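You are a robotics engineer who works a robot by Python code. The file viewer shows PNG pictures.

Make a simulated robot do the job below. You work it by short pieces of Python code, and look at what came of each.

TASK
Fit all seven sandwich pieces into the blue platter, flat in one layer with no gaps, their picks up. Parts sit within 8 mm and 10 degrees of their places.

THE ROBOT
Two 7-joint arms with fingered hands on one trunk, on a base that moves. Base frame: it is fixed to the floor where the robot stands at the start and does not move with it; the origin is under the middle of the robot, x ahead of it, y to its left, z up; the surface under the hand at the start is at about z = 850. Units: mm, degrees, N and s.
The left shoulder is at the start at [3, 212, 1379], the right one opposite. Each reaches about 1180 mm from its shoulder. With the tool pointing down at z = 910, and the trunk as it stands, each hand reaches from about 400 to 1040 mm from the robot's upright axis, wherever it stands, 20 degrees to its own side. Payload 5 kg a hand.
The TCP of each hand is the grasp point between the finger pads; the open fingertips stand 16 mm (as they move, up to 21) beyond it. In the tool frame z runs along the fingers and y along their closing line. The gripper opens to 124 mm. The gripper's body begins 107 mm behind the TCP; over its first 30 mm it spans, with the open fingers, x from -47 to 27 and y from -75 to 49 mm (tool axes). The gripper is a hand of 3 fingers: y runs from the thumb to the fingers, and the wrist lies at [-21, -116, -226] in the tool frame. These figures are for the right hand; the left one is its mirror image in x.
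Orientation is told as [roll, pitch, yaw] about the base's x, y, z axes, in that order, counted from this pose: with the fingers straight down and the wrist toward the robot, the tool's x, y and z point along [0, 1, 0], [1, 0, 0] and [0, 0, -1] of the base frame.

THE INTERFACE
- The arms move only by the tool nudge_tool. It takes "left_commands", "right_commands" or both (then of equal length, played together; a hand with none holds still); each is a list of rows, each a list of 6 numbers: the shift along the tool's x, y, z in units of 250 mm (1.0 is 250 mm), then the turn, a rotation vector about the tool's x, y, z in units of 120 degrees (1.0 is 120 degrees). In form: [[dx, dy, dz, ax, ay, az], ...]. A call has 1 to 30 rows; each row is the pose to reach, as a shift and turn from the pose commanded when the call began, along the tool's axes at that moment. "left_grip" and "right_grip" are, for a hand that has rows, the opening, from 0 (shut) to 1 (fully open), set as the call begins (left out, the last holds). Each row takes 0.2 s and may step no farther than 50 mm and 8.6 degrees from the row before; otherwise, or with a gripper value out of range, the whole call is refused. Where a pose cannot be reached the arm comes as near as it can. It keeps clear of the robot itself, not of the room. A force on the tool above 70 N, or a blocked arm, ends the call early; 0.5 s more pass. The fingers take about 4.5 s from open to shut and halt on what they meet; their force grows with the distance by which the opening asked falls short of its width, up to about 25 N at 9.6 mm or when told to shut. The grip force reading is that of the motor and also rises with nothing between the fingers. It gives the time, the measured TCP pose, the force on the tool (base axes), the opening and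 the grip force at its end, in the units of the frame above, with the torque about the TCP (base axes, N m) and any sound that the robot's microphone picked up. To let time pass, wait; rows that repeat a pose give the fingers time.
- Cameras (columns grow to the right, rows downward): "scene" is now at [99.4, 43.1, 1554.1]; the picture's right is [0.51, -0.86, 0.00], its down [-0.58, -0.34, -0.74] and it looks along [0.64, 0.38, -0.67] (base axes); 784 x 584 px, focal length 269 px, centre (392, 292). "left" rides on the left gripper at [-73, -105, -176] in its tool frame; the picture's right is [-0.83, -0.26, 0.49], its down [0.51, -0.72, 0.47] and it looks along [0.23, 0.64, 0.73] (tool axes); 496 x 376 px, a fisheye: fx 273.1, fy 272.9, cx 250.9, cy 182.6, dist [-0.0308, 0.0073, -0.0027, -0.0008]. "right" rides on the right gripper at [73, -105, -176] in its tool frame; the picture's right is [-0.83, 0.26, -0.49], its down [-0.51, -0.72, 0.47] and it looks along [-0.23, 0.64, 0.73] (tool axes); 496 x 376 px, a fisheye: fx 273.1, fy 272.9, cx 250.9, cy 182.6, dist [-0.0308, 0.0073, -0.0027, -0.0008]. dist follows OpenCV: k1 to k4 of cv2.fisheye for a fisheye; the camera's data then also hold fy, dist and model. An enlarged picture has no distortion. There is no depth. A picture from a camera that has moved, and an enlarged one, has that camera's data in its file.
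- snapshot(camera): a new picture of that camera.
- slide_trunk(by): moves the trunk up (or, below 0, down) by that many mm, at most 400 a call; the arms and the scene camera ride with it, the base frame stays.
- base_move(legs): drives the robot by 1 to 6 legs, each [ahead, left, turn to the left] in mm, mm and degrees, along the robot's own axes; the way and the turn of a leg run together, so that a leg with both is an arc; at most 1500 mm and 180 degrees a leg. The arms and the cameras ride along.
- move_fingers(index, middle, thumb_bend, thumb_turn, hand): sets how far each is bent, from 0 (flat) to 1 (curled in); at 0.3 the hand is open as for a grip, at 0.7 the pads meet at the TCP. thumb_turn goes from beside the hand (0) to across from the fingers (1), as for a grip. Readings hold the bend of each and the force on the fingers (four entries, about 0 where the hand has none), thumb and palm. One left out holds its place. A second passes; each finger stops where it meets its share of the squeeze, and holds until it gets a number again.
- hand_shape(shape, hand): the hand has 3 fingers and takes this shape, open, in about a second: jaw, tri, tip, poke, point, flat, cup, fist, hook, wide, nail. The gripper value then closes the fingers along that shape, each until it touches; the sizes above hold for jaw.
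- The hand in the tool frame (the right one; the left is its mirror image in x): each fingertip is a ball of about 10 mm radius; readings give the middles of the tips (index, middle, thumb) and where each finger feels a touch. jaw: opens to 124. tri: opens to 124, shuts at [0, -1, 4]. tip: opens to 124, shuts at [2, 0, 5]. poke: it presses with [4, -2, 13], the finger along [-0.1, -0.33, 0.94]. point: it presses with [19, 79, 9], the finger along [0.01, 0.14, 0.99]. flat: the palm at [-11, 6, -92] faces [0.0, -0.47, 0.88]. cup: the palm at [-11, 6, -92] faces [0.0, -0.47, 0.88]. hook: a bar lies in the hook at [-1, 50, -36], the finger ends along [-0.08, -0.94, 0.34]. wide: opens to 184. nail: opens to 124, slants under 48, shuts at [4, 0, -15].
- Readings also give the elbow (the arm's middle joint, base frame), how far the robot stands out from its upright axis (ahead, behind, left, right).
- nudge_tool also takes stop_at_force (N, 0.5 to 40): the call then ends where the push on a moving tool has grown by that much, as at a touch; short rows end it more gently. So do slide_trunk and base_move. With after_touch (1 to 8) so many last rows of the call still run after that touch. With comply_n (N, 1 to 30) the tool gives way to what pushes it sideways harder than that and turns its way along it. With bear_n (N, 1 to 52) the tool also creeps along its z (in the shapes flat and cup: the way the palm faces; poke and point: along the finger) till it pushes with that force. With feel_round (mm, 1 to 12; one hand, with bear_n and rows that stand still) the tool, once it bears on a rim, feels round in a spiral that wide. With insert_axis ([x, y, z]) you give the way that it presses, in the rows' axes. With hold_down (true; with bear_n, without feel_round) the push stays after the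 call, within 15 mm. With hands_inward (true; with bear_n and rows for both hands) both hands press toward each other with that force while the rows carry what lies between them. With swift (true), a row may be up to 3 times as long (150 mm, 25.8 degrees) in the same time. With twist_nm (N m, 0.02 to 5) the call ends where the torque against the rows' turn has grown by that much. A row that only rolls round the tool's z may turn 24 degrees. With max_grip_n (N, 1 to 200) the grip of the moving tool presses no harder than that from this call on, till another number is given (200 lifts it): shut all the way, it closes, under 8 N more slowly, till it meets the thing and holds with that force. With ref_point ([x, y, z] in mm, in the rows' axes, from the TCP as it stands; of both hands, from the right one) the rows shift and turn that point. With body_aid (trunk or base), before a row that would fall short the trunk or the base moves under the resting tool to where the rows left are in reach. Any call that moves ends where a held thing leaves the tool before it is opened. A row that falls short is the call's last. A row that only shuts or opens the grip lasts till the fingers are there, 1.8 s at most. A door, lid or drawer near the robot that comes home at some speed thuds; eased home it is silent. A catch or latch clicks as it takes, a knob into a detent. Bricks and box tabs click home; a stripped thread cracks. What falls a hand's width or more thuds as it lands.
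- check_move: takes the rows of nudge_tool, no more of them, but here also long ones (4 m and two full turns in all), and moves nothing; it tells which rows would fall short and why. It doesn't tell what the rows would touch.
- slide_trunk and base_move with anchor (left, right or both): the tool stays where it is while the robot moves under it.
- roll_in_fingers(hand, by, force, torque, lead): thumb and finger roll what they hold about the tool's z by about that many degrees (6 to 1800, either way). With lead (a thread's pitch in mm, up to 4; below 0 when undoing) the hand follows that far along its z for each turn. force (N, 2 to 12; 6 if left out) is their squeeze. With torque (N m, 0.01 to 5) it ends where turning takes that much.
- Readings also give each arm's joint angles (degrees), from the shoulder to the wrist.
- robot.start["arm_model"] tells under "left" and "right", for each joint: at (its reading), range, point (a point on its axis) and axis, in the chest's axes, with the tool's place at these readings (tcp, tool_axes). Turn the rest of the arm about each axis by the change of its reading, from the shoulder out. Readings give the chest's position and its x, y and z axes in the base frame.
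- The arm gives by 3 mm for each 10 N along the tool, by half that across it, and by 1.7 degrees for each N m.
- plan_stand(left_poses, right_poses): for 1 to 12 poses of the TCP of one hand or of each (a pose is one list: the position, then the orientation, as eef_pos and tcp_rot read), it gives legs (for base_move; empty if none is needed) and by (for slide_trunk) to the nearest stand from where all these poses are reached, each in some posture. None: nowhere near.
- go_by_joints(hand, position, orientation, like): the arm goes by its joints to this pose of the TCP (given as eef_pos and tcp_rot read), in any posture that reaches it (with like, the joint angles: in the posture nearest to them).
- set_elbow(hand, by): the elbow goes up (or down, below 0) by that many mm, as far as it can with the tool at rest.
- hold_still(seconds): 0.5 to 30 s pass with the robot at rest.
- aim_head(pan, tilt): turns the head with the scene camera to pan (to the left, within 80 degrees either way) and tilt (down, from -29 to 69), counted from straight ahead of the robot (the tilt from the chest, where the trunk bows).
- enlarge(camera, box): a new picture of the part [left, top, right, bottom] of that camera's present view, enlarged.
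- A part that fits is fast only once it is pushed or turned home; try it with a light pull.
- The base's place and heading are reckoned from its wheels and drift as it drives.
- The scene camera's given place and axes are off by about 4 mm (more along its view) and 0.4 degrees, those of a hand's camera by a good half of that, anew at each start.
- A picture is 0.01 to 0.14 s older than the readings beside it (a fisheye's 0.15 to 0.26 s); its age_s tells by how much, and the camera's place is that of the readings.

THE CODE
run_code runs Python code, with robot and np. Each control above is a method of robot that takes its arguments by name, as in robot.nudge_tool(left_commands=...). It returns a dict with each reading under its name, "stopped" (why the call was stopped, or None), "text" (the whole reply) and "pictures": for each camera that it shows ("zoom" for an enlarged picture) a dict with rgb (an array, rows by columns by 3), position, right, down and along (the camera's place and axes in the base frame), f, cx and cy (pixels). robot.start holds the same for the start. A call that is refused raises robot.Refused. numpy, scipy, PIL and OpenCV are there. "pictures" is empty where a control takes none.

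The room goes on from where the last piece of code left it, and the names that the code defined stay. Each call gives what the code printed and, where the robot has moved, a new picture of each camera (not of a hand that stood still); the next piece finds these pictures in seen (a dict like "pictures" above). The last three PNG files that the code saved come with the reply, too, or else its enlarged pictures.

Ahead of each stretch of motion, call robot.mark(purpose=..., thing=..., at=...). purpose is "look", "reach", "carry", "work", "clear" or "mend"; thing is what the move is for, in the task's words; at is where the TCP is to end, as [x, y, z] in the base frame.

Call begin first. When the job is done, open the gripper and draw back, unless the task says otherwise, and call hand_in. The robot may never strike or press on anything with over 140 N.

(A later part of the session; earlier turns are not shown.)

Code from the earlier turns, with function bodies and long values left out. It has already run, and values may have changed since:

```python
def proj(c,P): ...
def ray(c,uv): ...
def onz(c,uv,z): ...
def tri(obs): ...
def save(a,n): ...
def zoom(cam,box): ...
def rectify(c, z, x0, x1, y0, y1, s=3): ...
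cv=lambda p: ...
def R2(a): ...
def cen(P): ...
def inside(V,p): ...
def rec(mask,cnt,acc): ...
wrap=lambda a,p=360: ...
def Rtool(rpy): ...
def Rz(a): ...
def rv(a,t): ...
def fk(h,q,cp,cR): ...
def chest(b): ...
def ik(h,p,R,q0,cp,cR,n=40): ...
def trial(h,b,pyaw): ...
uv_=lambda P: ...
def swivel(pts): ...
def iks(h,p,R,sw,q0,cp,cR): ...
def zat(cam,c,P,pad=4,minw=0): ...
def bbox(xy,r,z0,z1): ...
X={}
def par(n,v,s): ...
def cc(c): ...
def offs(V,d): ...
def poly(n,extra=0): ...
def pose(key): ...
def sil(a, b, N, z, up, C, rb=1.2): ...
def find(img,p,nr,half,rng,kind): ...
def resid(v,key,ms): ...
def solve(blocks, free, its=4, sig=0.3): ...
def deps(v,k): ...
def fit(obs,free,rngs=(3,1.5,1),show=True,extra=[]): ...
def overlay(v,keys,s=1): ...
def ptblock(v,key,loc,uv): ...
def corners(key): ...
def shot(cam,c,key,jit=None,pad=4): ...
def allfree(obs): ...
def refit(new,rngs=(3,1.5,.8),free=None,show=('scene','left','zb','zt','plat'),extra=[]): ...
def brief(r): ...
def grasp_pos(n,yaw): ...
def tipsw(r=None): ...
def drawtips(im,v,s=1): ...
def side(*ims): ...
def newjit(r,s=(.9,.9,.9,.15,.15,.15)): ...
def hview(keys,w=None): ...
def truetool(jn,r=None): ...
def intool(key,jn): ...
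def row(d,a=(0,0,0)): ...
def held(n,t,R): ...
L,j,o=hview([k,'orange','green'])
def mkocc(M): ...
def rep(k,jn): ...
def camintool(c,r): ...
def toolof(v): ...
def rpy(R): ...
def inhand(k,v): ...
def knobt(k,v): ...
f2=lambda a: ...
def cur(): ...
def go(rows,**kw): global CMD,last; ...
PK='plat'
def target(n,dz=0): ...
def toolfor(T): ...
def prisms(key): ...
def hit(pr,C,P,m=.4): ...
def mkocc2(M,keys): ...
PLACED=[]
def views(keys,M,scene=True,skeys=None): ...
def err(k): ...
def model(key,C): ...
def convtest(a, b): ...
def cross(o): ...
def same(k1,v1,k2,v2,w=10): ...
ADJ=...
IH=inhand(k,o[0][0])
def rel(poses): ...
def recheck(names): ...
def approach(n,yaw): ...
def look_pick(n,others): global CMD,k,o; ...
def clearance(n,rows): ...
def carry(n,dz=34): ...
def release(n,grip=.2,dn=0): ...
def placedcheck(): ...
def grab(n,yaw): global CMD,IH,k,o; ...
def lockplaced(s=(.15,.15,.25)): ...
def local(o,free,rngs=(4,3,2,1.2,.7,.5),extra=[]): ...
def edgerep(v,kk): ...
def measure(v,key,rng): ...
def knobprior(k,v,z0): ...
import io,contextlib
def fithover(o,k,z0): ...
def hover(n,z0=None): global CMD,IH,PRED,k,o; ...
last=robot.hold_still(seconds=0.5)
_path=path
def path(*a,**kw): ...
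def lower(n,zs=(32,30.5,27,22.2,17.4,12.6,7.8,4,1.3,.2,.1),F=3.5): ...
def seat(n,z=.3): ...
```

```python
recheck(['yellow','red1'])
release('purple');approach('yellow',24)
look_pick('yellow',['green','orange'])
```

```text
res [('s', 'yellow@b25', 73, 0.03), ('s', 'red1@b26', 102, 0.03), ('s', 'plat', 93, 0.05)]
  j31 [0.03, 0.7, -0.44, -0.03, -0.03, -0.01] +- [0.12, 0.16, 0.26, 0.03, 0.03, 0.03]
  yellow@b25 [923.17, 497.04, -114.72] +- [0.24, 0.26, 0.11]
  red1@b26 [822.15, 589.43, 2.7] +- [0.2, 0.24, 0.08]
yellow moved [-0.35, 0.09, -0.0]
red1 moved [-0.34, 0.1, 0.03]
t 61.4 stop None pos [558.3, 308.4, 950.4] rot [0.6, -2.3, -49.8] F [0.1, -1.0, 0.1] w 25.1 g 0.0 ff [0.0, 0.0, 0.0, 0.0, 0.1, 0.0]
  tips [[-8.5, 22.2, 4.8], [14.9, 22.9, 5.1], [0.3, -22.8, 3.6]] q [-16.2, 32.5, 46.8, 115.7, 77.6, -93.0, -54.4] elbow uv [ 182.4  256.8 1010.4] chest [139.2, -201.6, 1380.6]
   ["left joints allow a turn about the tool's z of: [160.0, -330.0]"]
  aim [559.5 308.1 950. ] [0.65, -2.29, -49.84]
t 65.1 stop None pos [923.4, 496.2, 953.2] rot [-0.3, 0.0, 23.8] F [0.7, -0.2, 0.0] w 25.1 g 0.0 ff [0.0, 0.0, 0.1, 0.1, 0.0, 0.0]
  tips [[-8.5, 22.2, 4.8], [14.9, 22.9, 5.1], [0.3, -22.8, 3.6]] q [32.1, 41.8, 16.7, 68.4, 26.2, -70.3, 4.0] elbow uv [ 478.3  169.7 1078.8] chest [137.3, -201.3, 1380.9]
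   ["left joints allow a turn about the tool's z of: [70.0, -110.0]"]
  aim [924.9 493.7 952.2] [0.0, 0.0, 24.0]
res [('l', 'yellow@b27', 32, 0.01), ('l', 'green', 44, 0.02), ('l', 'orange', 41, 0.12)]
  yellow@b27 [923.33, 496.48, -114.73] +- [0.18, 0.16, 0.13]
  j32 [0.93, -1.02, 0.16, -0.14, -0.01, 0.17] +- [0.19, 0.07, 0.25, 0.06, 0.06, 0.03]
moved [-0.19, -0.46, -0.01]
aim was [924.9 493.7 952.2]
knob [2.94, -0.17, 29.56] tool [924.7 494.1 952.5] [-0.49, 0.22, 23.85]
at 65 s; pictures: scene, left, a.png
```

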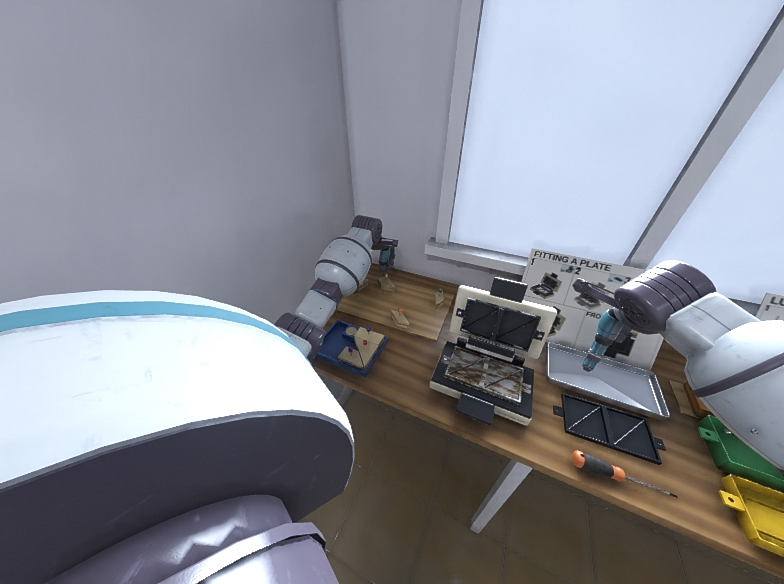

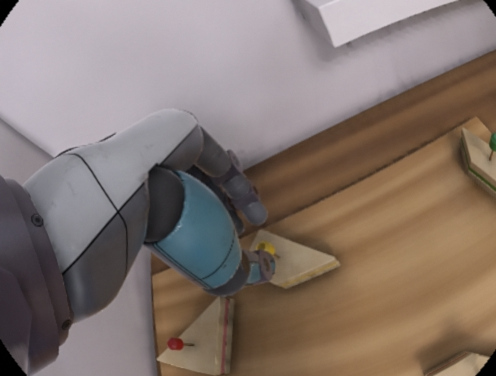

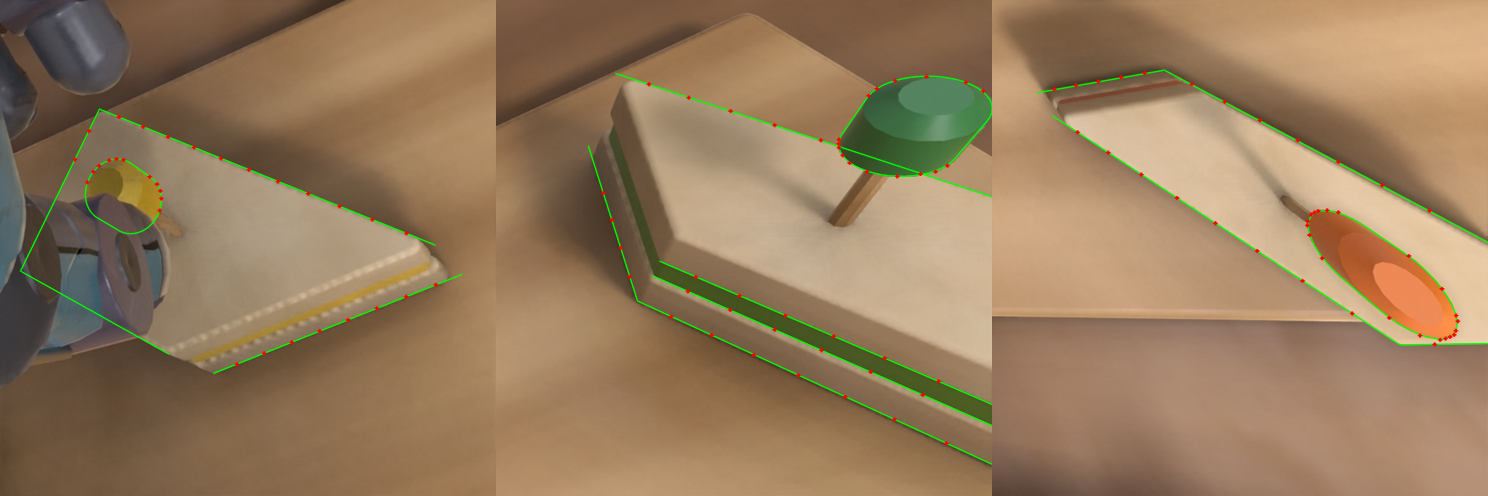

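```python
lockplaced((1,1,1.5));placedcheck();lockplaced()
KN=np.array([3.5,.5,4.3])
grab('yellow',24)
```

```text
res [('s', 'plat', 109, 0.03), ('s', 'blue@in', 43, 0.02), ('s', 'red2@in', 45, 0.04), ('s', 'purple@in', 47, 0.05)]
  j33 [0.24, 0.8, -0.67, 0.0, -0.05, -0.02] +- [0.13, 0.24, 0.25, 0.04, 0.04, 0.03]
  blue@in [660.9, 329.39, -73.07] +- [0.09, 0.08, 0.15]
  red2@in [613.62, 296.75, 106.81] +- [0.09, 0.09, 0.1]
  purple@in [564.18, 308.98, -73.85] +- [0.07, 0.1, 0.11]
blue offset from slot (platter axes) [-0.91, 0.03, 0.0] turn [0.0, 0.0, -0.08]
red2 offset from slot (platter axes) [0.42, 0.83, 0.0] turn [0.0, 0.0, -0.19]
purple offset from slot (platter axes) [0.07, 0.58, 0.0] turn [0.0, 0.0, -0.85]
t 66.2 stop None pos [924.0, 493.7, 927.2] rot [0.2, -0.4, 24.1] F [-0.4, 0.3, 0.7] w 25.1 g 0.1 ff [0.0, 0.0, 0.0, 0.1, 0.0, 0.0]
  tips [[-8.5, 22.2, 4.8], [14.9, 22.9, 5.1], [0.3, -22.8, 3.6]] q [31.2, 40.9, 16.5, 67.1, 25.2, -67.6, 4.1] elbow uv [ 477.7  164.2 1069.3] chest [137.5, -201.3, 1380.9]
   ["left joints allow a turn about the tool's z of: [70.0, -110.0]"]
  aim [924.3 493.1 927.2] [0.0, 0.0, 24.0]
t 68.1 stop None pos [923.9, 493.7, 927.2] rot [0.2, -0.4, 24.1] F [0.3, 0.3, -0.5] w 3.3 g 5.4 ff [2.9, 3.3, 0.0, 0.1, 4.9, 0.0]
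  tips [[-7.7, 8.9, 4.3], [15.8, 11.3, 5.4], [-0.1, -12.8, 4.4]] q [31.2, 40.9, 16.5, 67.1, 25.2, -67.6, 4.1] elbow uv [ 477.7  164.2 1069.3] chest [137.6, -201.3, 1380.9]
   ['left_mean force: [0.11, -0.3, 0.31]', 'left_touch: [[-2.2, 5.7, 3.5], [9.5, 6.1, 4.6], [1.7, -4.3, 3.8]]', 'right_mean force: [-0.04, -0.13, -0.01]', "left joints allow a turn about the tool's z of: [70.0, -110.0]"]
  aim [924.3 493.1 927.2] [0.0, 0.0, 24.0]
res [('l', 'yellow@h28', 21, 0.01)]
  yellow@h28 [923.27, 497.15, 864.94, -0.02, 0.06, -111.19] +- [0.8, 0.81, 0.29, 0.55, 0.32, 0.28]
  j34 [0.02, -0.24, -0.35, -0.01, -0.0, -0.0] +- [0.77, 0.78, 0.66, 0.15, 0.15, 0.15]
knob [3.75, 1.26, 3.94] turned 3.54
at 68 s; pictures: scene, left, b.png, a.png
```

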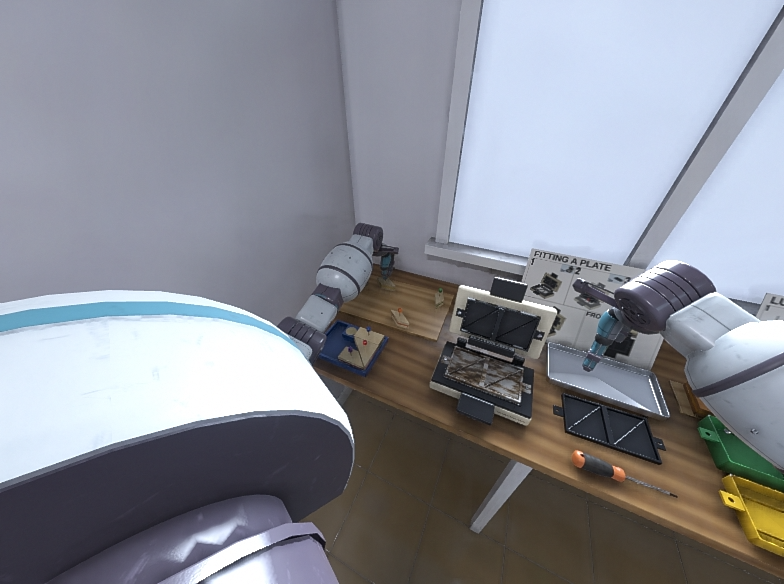

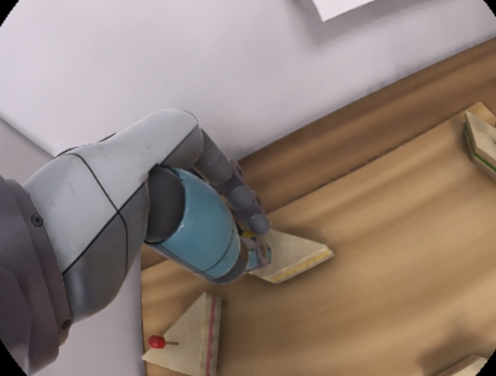

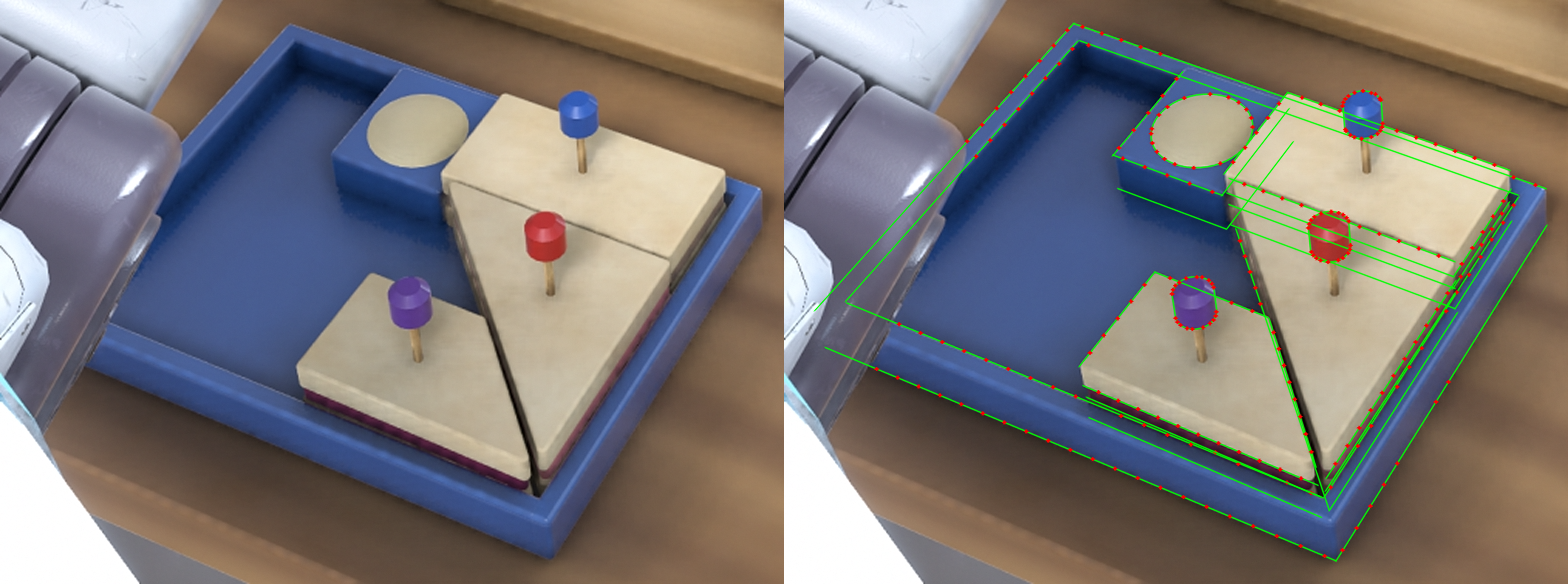

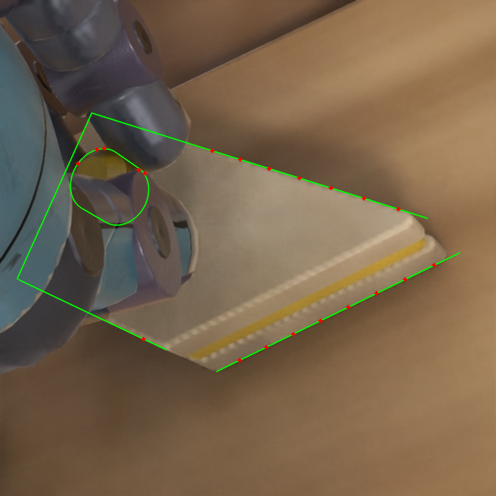

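```python
Z0=3.8
carry('yellow',26);hover('yellow')
```

```text
17 (64.1, 'red1', 6.6) [  0.1  -0.3 -27.7]
t 71.7 stop None pos [610.7, 433.7, 946.9] rot [0.2, -0.2, -27.7] F [0.1, -0.1, -0.4] w 2.5 g 7.8 ff [3.3, 6.3, 0.0, 0.0, 7.2, 0.1]
  tips [[-9.3, 9.5, 4.8], [15.8, 11.3, 5.4], [0.4, -11.2, 4.0]] q [-9.1, 35.8, 49.7, 102.3, 67.1, -89.2, -45.8] elbow uv [ 237.5  257.1 1014.1] chest [137.5, -201.3, 1380.8]
   ['left_touch: [[-2.2, 6.1, 4.2], [9.9, 6.3, 5.1], [1.6, -3.2, 3.5]]', "left joints allow a turn about the tool's z of: [150.0, -290.0]"]
  aim [611.2 434.1 946.6] [0.13, -0.3, -27.72]
  yellow@h29 [614.55, 435.22, 884.69, -0.04, 1.59, -161.06] +- [0.09, 0.09, 0.1, 0.11, 0.11, 0.07]
  j35 [0.42, -0.52, 1.83, -0.1, -0.14, 0.01] +- [0.09, 0.07, 0.1, 0.04, 0.04, 0.03]
  j36 [0.28, 0.79, -0.8, 0.04, -0.02, -0.02] +- [0.09, 0.13, 0.17, 0.03, 0.03, 0.02]
[('l', 'yellow@h29', 41, 0.04), ('l', 'plat', 52, 0.14), ('s', 'yellow@h29', 45, 0.07), ('s', 'plat', 112, 0.06)]
blue offset from slot (platter axes) [-0.78, -0.13, 0.0] turn [0.0, 0.0, -0.08]
red2 offset from slot (platter axes) [0.58, 0.74, 0.0] turn [0.0, 0.0, -0.32]
purple offset from slot (platter axes) [0.14, 0.58, 0.0] turn [0.0, 0.0, -0.92]
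yellow offset from slot (platter axes) [1.66, -0.04, 26.05] turn [-1.52, 0.45, 1.93]
knob [3.96, 2.84, 6.06] tool [611.8 433.1 948.7] [0.22, -0.25, -27.67]
at 72 s; pictures: scene, left, a.png
```

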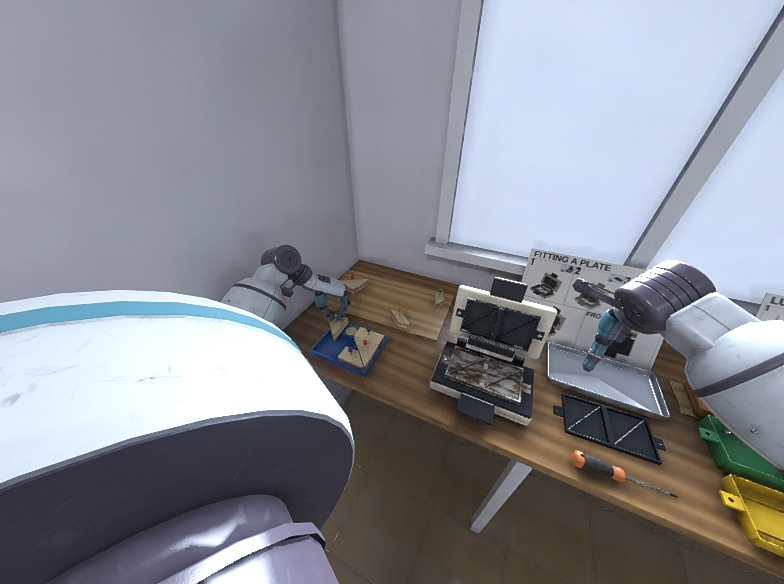

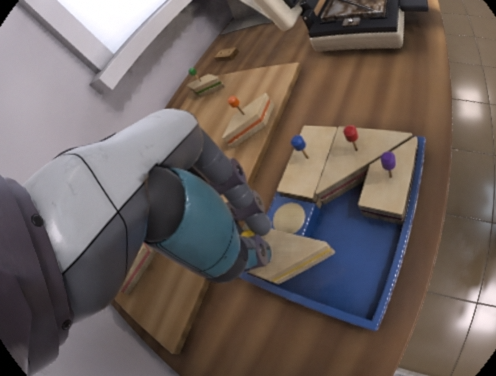

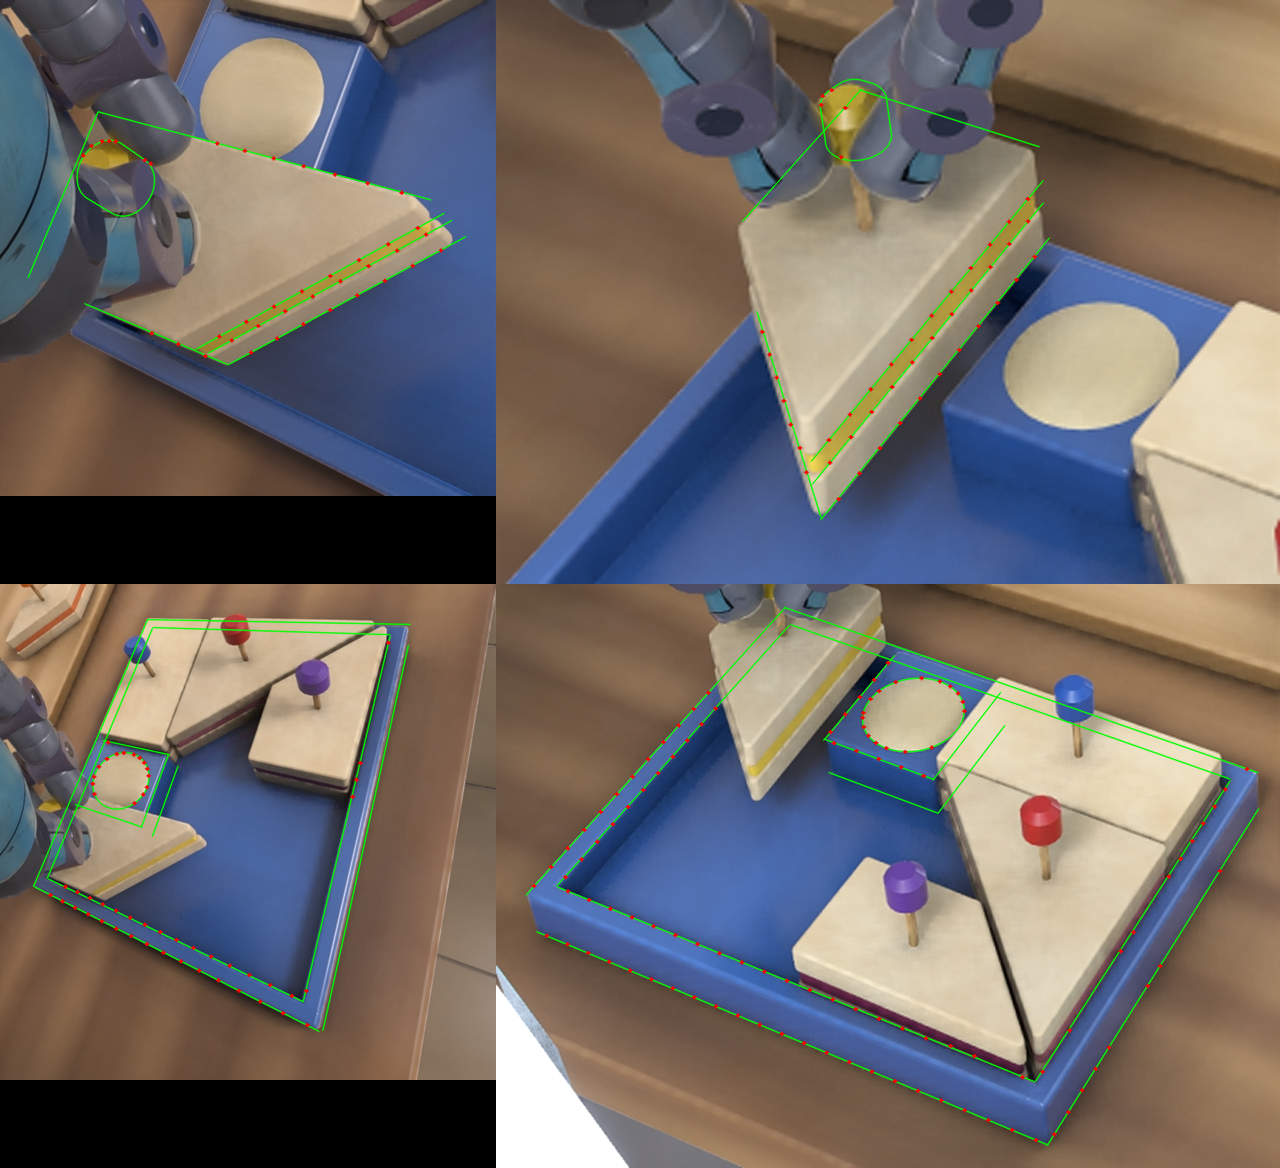

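```python
def score(obs,rg=.6):
    s=0
    for v,q in obs:
        ms=measure(v,q,rg)
        if ms:r=resid(v,q,ms);s+=np.exp(-.5*(r/.15)**2).sum()
    return s
def multi(obs,key,starts,rngs=(1.5,.8,.5),extra=[]):
    res=[];x0=X[key].copy()
    for d in starts:
        X[key]=x0.copy();X[key][:len(d)]+=d
        with contextlib.redirect_stdout(io.StringIO()):local(obs,[key],rngs,extra)
        res.append((score(obs),X[key].copy()))
    res.sort(key=lambda r:-r[0]);X[key]=res[0][1].copy();return [(round(s),f2(x)) for s,x in res]
ST=[(0,0,0)]+[tuple(s*1.5*e) for e in np.eye(3) for s in(1,-1)]
m=len(o)//2;X['j35'][:]=0
for r in multi(o[1:m],'j35',ST):print(r)
edgerep(*o[1])
save(overlay(o[1][0],[PK]+PLACED,2),'a.png')
```

```text
(147, [0.49, -0.51, 1.88, -0.11, -0.12, -0.0])
(147, [0.55, -0.51, 1.86, -0.12, -0.11, -0.02])
(144, [0.29, -0.48, 1.92, -0.13, -0.13, 0.05])
(143, [0.29, -0.48, 1.92, -0.13, -0.13, 0.06])
(54, [-0.18, -0.79, -0.61, -0.1, 0.16, -0.06])
(53, [-0.44, -0.92, -0.54, -0.01, 0.02, -0.05])
(47, [-0.32, 2.9, 1.72, -0.1, -0.16, -0.05])
left plat [(('ob', 0), 19, 1.97), (('it', 0), 2, 0.74), (('cc', 0), 4, 0.85), (('cb', 0), 3, 0.83), (('ct', 1), 4, -0.52), (('ot', 3), 15, -0.12), (('it', 3), 14, 0.17), ('knob', 2, 0.32)]
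at 72 s; pictures: a.png
```

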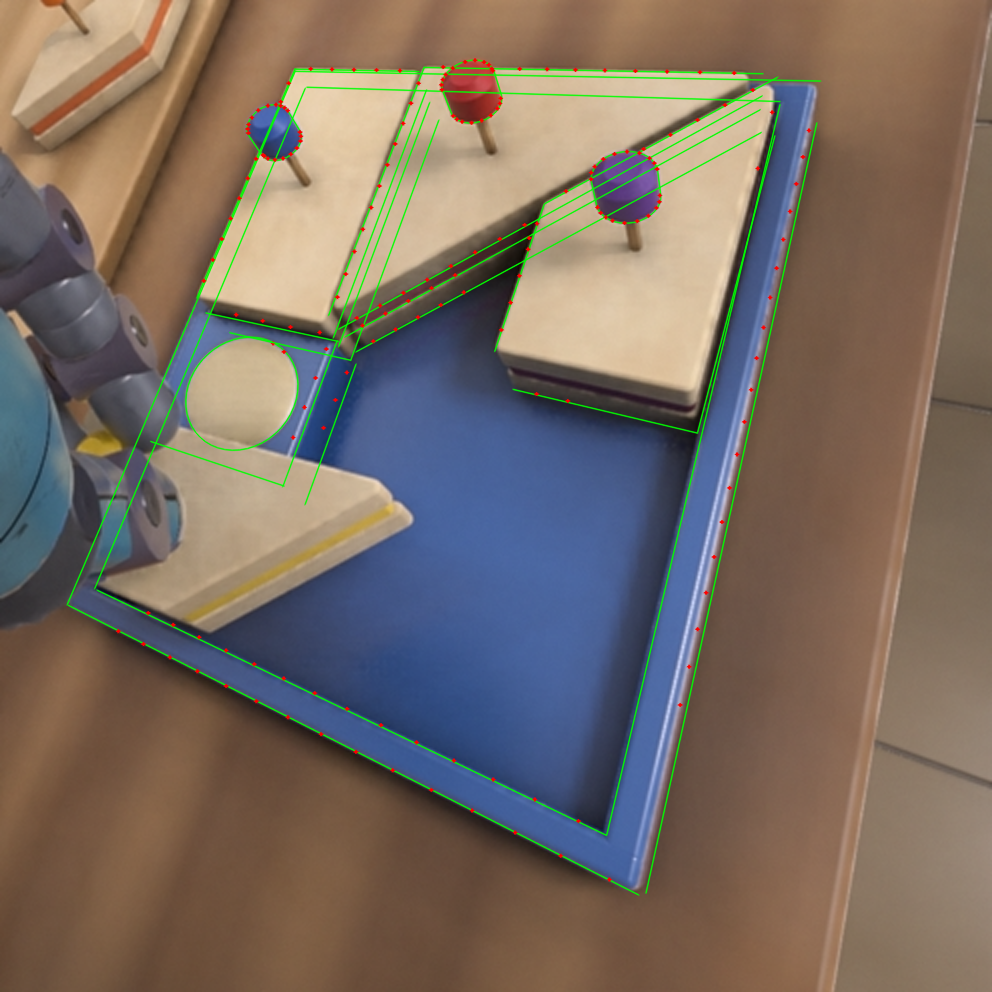

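```python
def path(*a,**kw):
    r=np.array(_path(*a,**kw));prev=r[-2] if len(r)>1 else np.zeros(6)
    return np.vstack([r[:-1],r[-1]+.03*(prev-r[-1]),r[-1]+.005*(prev-r[-1]),r[-1]]).tolist()
last=robot.hold_still(seconds=0.5);brief(last)
IH=(IH[0]-np.array([.3,.8,2]),IH[1])
hover('yellow')
```

```text
t 72.2 stop None pos [610.8, 433.7, 947.1] rot [0.3, -0.1, -27.6] F [0.1, -0.4, -0.3] w 2.5 g 8.2 ff [3.3, 6.4, 0.0, 0.0, 7.1, 0.0]
  tips [[-9.3, 9.5, 4.8], [15.8, 11.3, 5.4], [0.4, -11.2, 4.0]] q [-9.1, 35.8, 49.7, 102.3, 67.1, -89.2, -45.8] elbow uv [ 237.5  257.1 1014.1] chest [137.7, -201.3, 1380.8]
   ['left_mean force: [-0.01, -0.24, -0.36]', 'left_touch: [[-1.2, 5.8, 3.8], [9.8, 6.2, 4.5], [2.3, -3.5, 4.0]]', 'right_mean force: [0.38, 0.01, -0.23]']
  yellow@h31 [613.53, 434.98, 884.44, -0.51, 1.33, -161.08] +- [0.09, 0.08, 0.1, 0.11, 0.1, 0.06]
  j37 [0.25, -0.84, -1.37, -0.04, -0.17, 0.11] +- [0.08, 0.06, 0.1, 0.04, 0.04, 0.03]
  j38 [0.24, 0.56, -0.79, 0.06, -0.03, -0.03] +- [0.09, 0.13, 0.17, 0.03, 0.03, 0.02]
[('l', 'yellow@h31', 38, 0.04), ('l', 'plat', 53, 0.16), ('s', 'yellow@h31', 55, 0.05), ('s', 'plat', 111, 0.06)]
blue offset from slot (platter axes) [-0.72, -0.12, 0.0] turn [0.0, 0.0, -0.08]
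red2 offset from slot (platter axes) [0.65, 0.72, 0.0] turn [0.0, 0.0, -0.27]
purple offset from slot (platter axes) [0.24, 0.52, 0.0] turn [0.0, 0.0, -0.91]
yellow offset from slot (platter axes) [1.58, -1.09, 25.8] turn [-1.42, -0.08, 1.92]
knob [3.84, 1.51, 3.34] tool [611.7 432.8 945.7] [0.32, -0.24, -27.56]
at 72 s; pictures: scene, a.png
```

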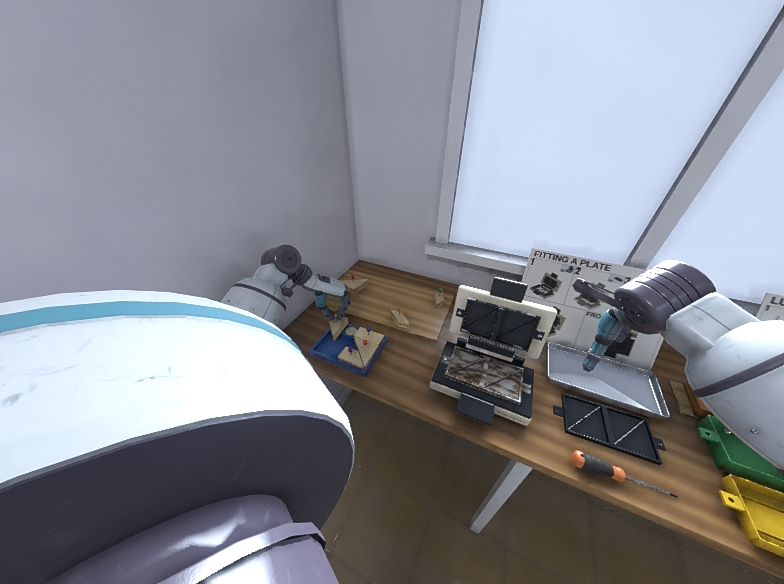

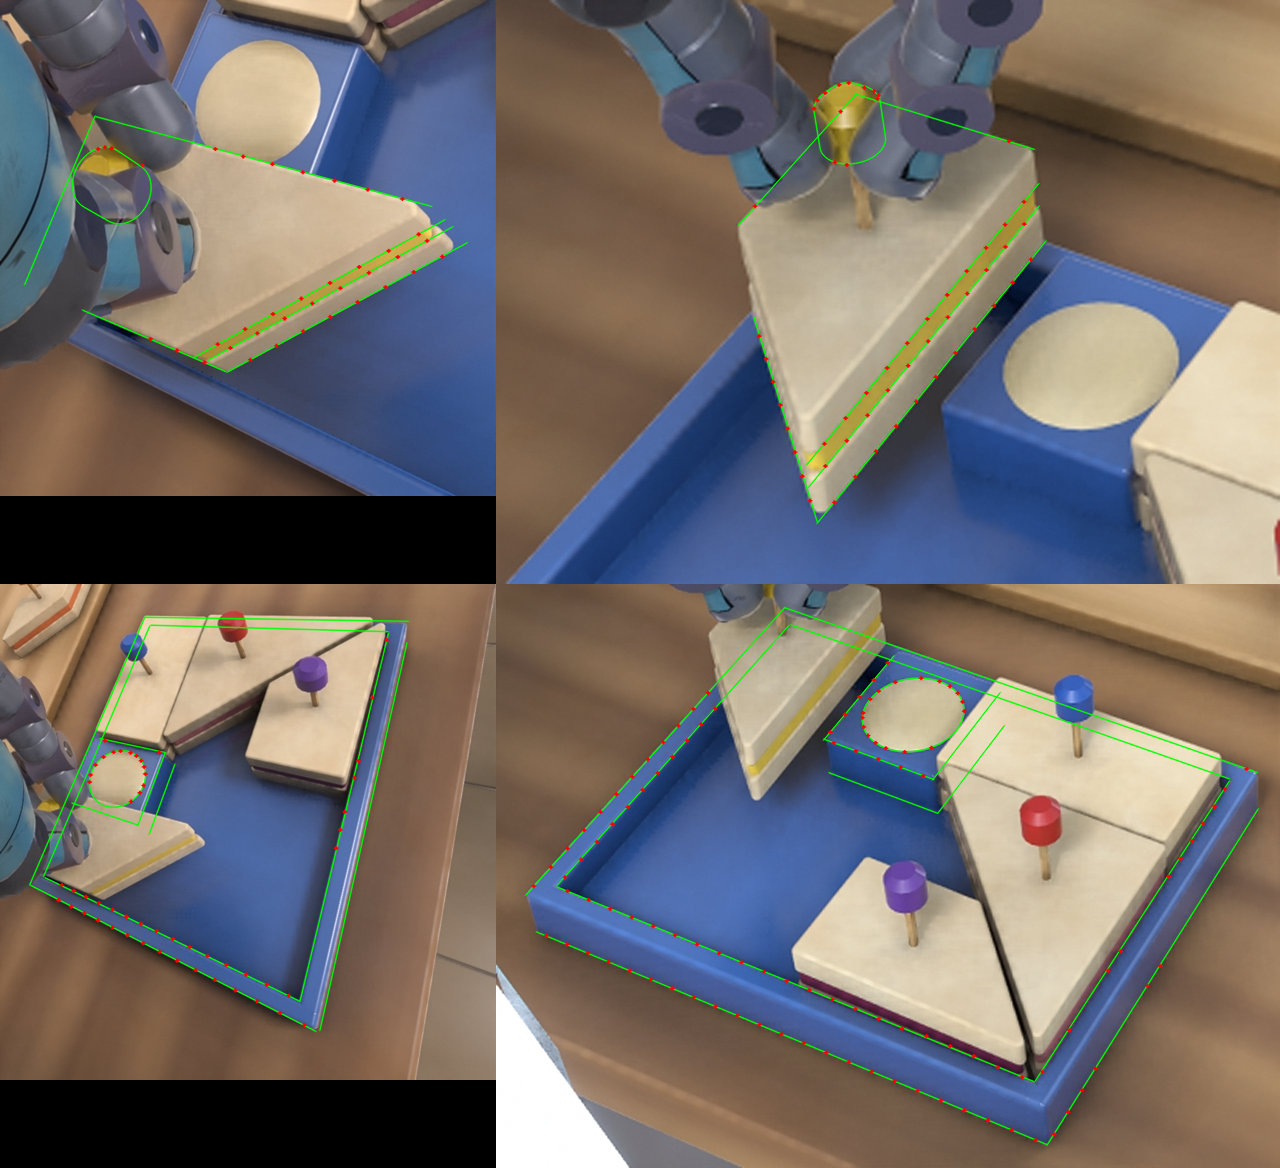

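```python
ADJ['yellow']=(-.2,-.1)
def mouth(n,z):
    p,R=toolfor(target(n,z));go(path([p],R,rstep=3));hover(n)
mouth('yellow',21)
```

```text
t 72.9 stop None pos [608.7, 435.6, 938.8] rot [1.2, -1.1, -29.5] F [-0.3, 0.1, -1.1] w 3.6 g 8.0 ff [3.6, 7.9, 0.0, 0.1, 7.9, 0.0]
  tips [[-9.3, 9.5, 4.8], [14.9, 9.7, 4.3], [-0.1, -12.4, 3.2]] q [-9.5, 35.3, 50.0, 101.8, 67.9, -88.5, -48.8] elbow uv [ 233.7  258.9 1013.8] chest [137.6, -201.3, 1380.8]
   ['left_touch: [[-1.5, 5.9, 3.5], [9.7, 6.1, 4.2], [2.1, -4.1, 4.4]]', "left joints allow a turn about the tool's z of: [150.0, -300.0]"]
  aim [610.6 434.1 940.9] [1.39, -1.18, -29.49]
  yellow@h33 [613.42, 437.42, 879.49, 0.02, 0.71, -163.0] +- [0.1, 0.09, 0.1, 0.12, 0.11, 0.07]
  j39 [1.79, -1.79, 0.23, 0.1, -0.41, 0.46] +- [0.09, 0.07, 0.11, 0.05, 0.05, 0.04]
  j40 [0.13, 0.71, -0.69, 0.08, -0.05, -0.01] +- [0.09, 0.13, 0.18, 0.03, 0.03, 0.02]
[('l', 'yellow@h33', 38, 0.06), ('l', 'plat', 43, 0.16), ('s', 'yellow@h33', 41, 0.04), ('s', 'plat', 108, 0.05)]
blue offset from slot (platter axes) [-0.74, -0.12, 0.0] turn [0.0, 0.0, -0.08]
red2 offset from slot (platter axes) [0.65, 0.7, 0.0] turn [0.0, 0.0, -0.22]
purple offset from slot (platter axes) [0.28, 0.49, 0.0] turn [0.0, 0.0, -0.92]
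yellow offset from slot (platter axes) [-0.78, -0.29, 20.85] turn [-0.67, 0.23, 0.0]
knob [4.25, 1.97, 3.45] tool [610.2 434.6 940.8] [1.51, -1.14, -29.12]
at 73 s; pictures: scene, left, a.png
```

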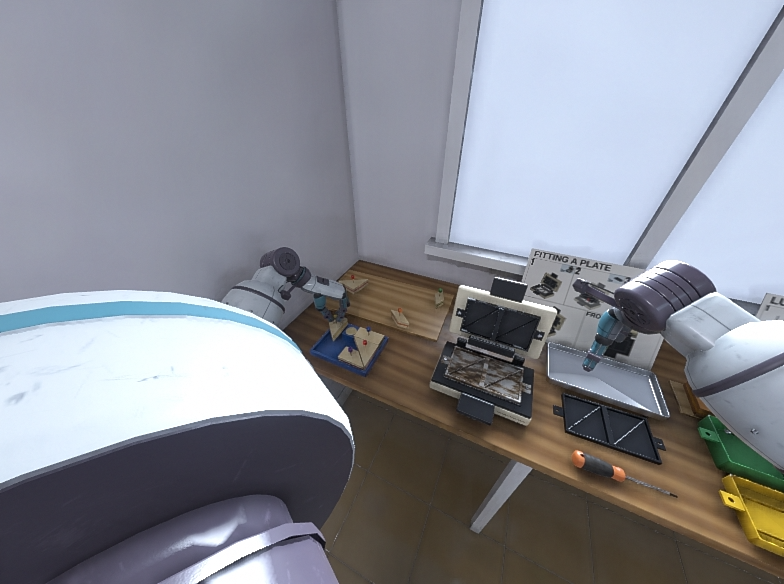

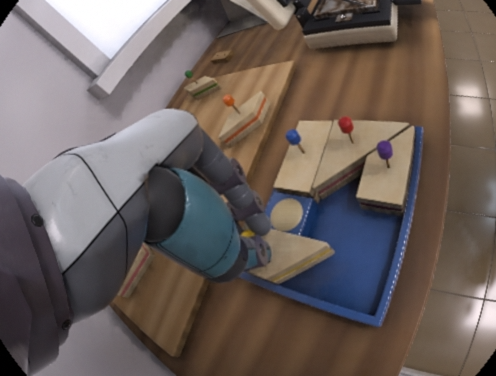

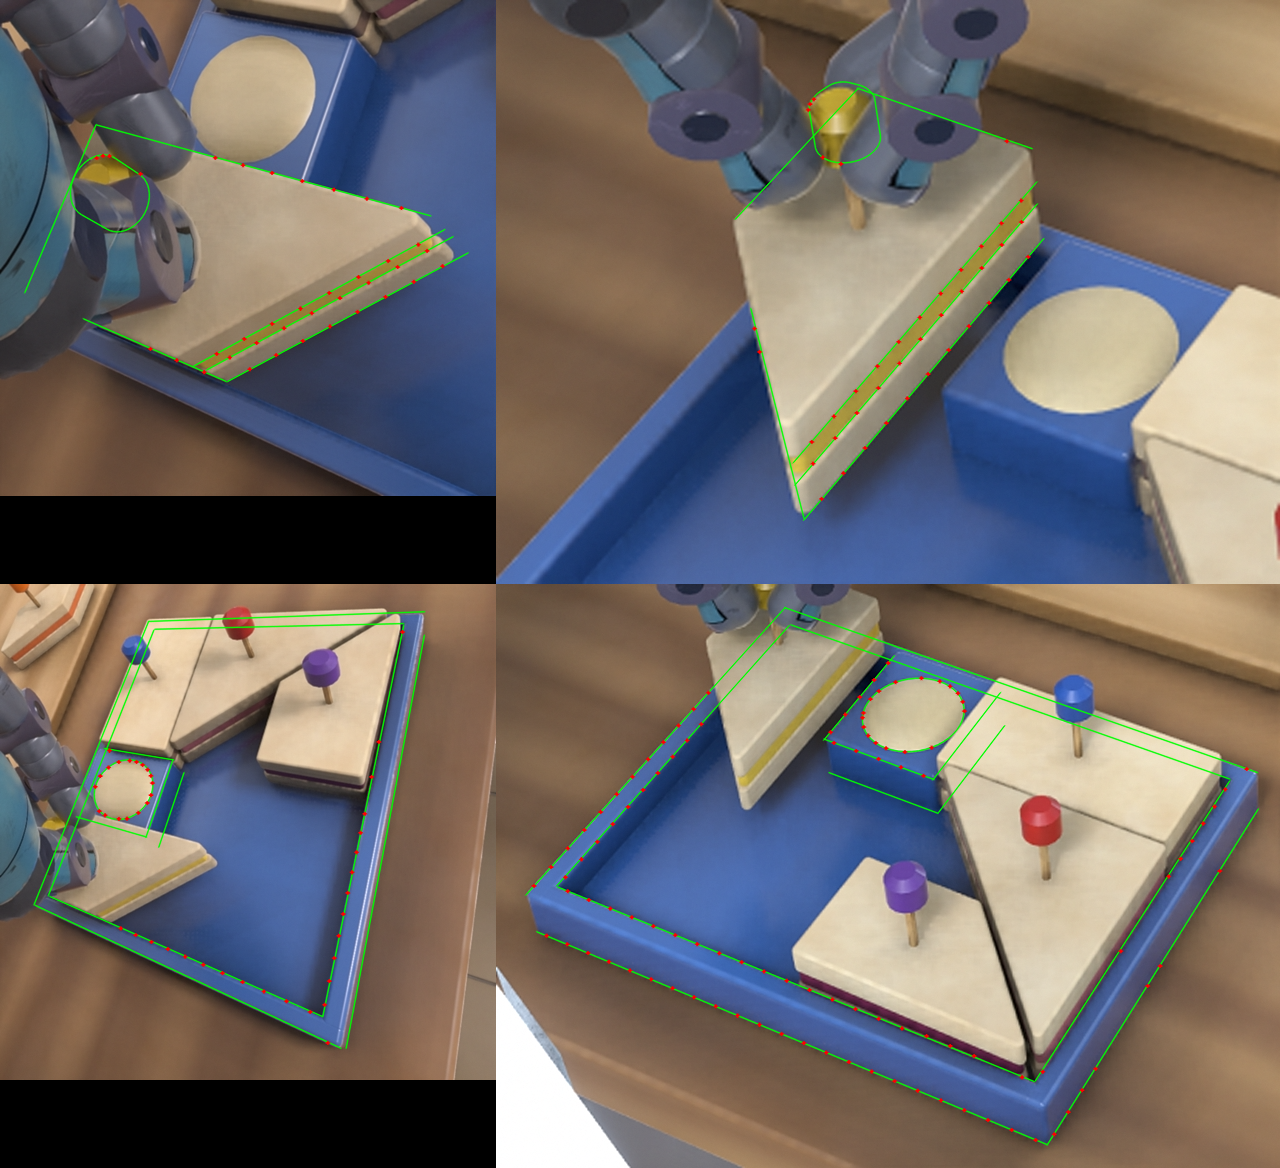

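```python
def settle():
    global last
    last=robot.hold_still(seconds=0.5);print('settled',last['left_eef_pos'],last['left_tcp_rot'],last.get('left_mean force'),last['left_finger forces'])
def path(*a,**kw):
    r=np.array(_path(*a,**kw));prev=r[-2] if len(r)>1 else np.zeros(6)
    return np.vstack([r[:-1],r[-1]+.15*(prev-r[-1]),r[-1]]).tolist()
settle();hover('yellow')
```

```text
settled [609.0, 435.4, 939.2] [1.2, -1.1, -29.5] [-0.16, -0.14, -0.45] [3.6, 7.9, 0.0, 0.0, 7.9, 0.0]
  yellow@h35 [613.79, 437.84, 879.3, 0.82, -0.38, -163.95] +- [0.08, 0.08, 0.09, 0.11, 0.1, 0.06]
  j41 [1.64, -1.9, -0.73, -0.05, -0.28, 0.16] +- [0.08, 0.06, 0.1, 0.04, 0.04, 0.03]
  j42 [0.29, 0.58, -0.73, 0.09, -0.02, -0.01] +- [0.09, 0.13, 0.17, 0.03, 0.03, 0.02]
[('l', 'yellow@h35', 38, 0.03), ('l', 'plat', 58, 0.14), ('s', 'yellow@h35', 51, 0.05), ('s', 'plat', 109, 0.05)]
blue offset from slot (platter axes) [-0.68, -0.16, 0.0] turn [0.0, 0.0, -0.09]
red2 offset from slot (platter axes) [0.7, 0.7, 0.0] turn [0.0, 0.0, -0.27]
purple offset from slot (platter axes) [0.35, 0.5, 0.0] turn [0.0, 0.0, -0.93]
yellow offset from slot (platter axes) [-1.07, 0.19, 20.66] turn [0.6, 0.68, -0.95]
knob [3.82, 1.24, 3.0] tool [610.4 434.3 940.2] [1.31, -1.08, -29.41]
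at 73 s; pictures: scene, a.png
```

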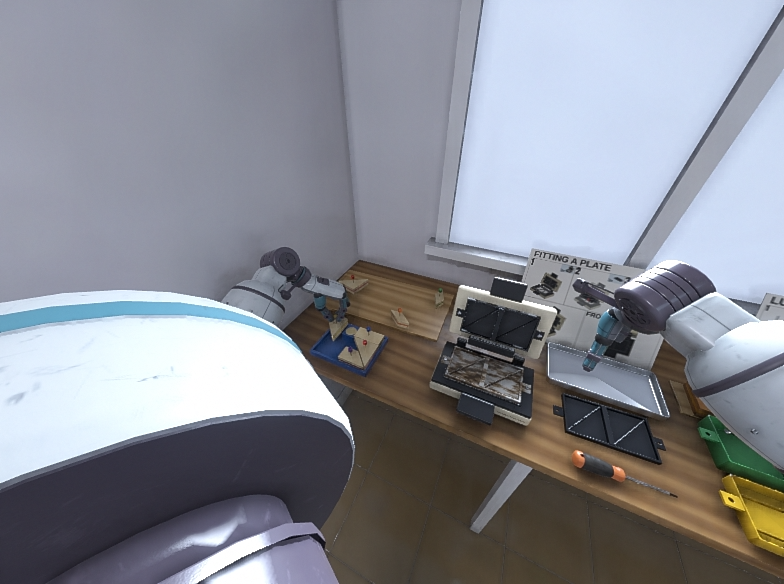

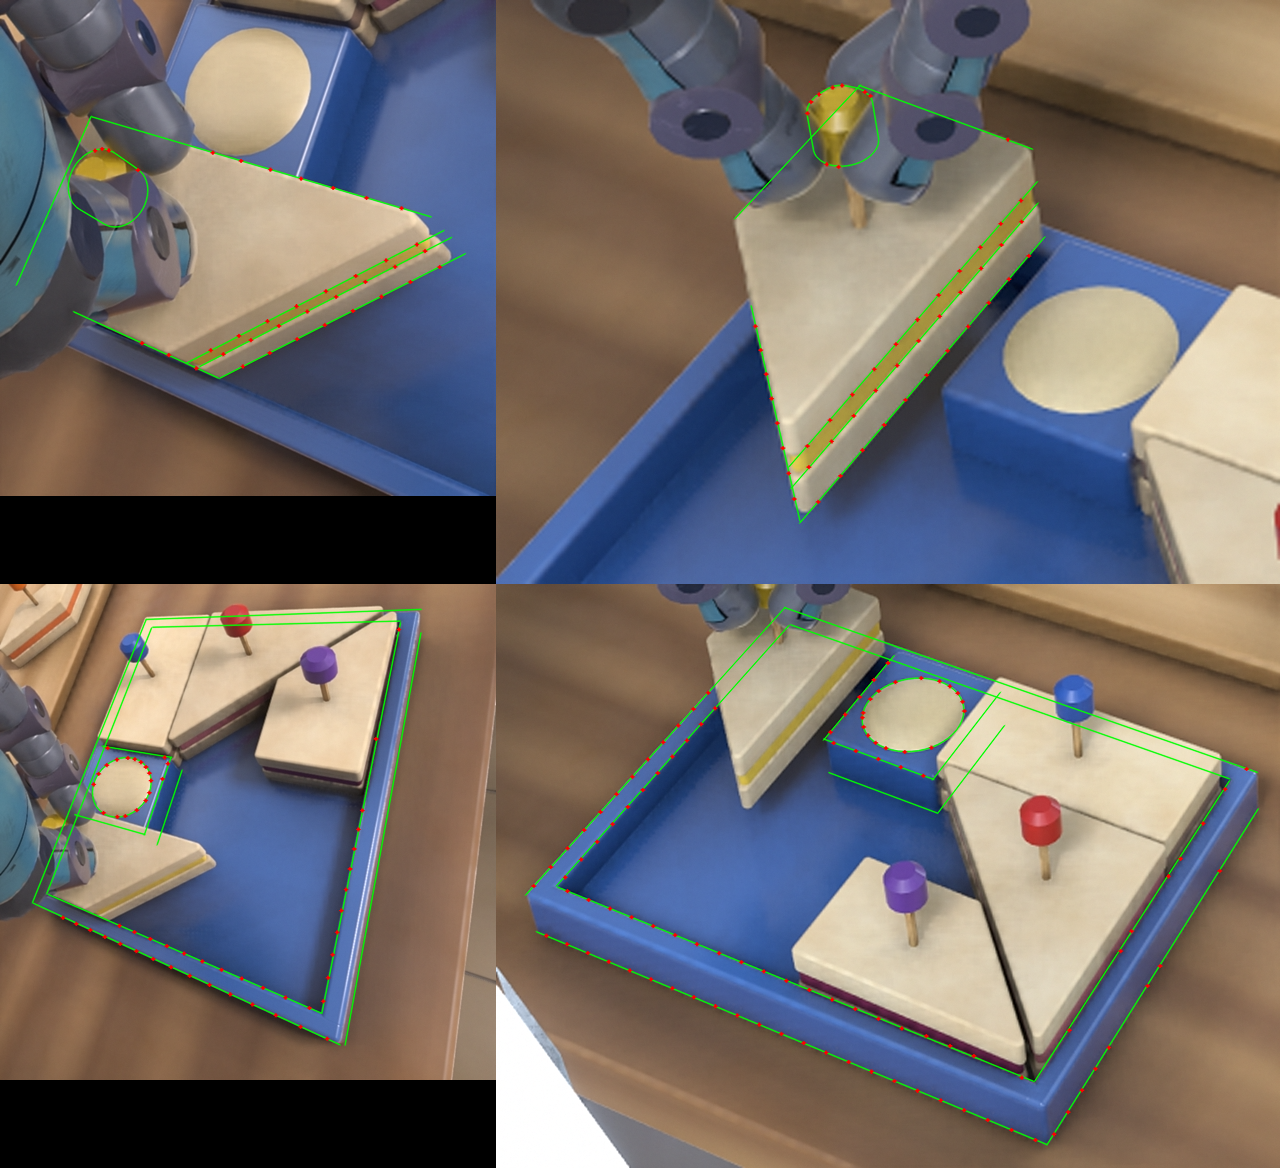

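```python
def lower(n,zs=(32,30.5,27,22.2,17.4,12.6,7.8,4,1.3,.2),F=3.5):
    go(rel([toolfor(target(n,z)) for z in zs]),stop_at_force=F);settle();hover(n)
ADJ['yellow']=(-.2,0);Z0=3.2
lower('yellow',(20.3,19,16,12,7.5,3.5,1.2,.2))
```

```text
t 75.4 stop None pos [611.6, 435.2, 920.6] rot [0.6, -1.3, -28.4] F [-0.1, -0.6, 1.4] w 3.9 g 8.1 ff [3.7, 7.2, 0.1, 0.0, 7.7, 0.1]
  tips [[-9.3, 9.5, 4.8], [16.0, 9.4, 4.9], [-0.1, -12.4, 3.2]] q [-9.0, 33.9, 49.4, 100.4, 66.8, -87.4, -49.6] elbow uv [ 232.1  244.2 1007.8] chest [137.4, -201.3, 1381.0]
   ['left_touch: [[-1.7, 5.6, 4.1], [10.2, 6.2, 4.3], [2.9, -4.2, 3.2]]', "left joints allow a turn about the tool's z of: [150.0, -290.0]"]
  aim [611.  434.  919.8] [0.41, -1.15, -28.44]
settled [611.4, 435.1, 920.7] [0.6, -1.3, -28.4] [-0.37, 0.05, 0.39] [3.6, 7.2, 0.0, 0.1, 7.4, 0.0]
  yellow@h37 [615.02, 436.7, 859.2, -0.13, -0.09, -162.49] +- [0.08, 0.09, 0.09, 0.12, 0.1, 0.07]
  j43 [0.67, -1.65, 0.16, -0.0, -0.13, 0.11] +- [0.07, 0.05, 0.1, 0.04, 0.04, 0.03]
  j44 [0.22, 0.6, -0.8, 0.08, -0.04, 0.0] +- [0.09, 0.13, 0.17, 0.03, 0.03, 0.02]
[('l', 'yellow@h37', 40, 0.08), ('l', 'plat', 63, 0.18), ('s', 'yellow@h37', 41, 0.03), ('s', 'plat', 105, 0.04)]
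blue offset from slot (platter axes) [-0.71, -0.13, 0.0] turn [0.0, 0.0, -0.09]
red2 offset from slot (platter axes) [0.68, 0.71, 0.0] turn [0.0, 0.0, -0.25]
purple offset from slot (platter axes) [0.34, 0.49, 0.0] turn [0.0, 0.0, -0.91]
yellow offset from slot (platter axes) [0.38, 0.93, 0.56] turn [0.05, -0.15, 0.51]
knob [4.3, 1.52, 3.13] tool [611.5 433.8 920.2] [0.69, -1.38, -28.37]
at 76 s; pictures: scene, left, a.png
```

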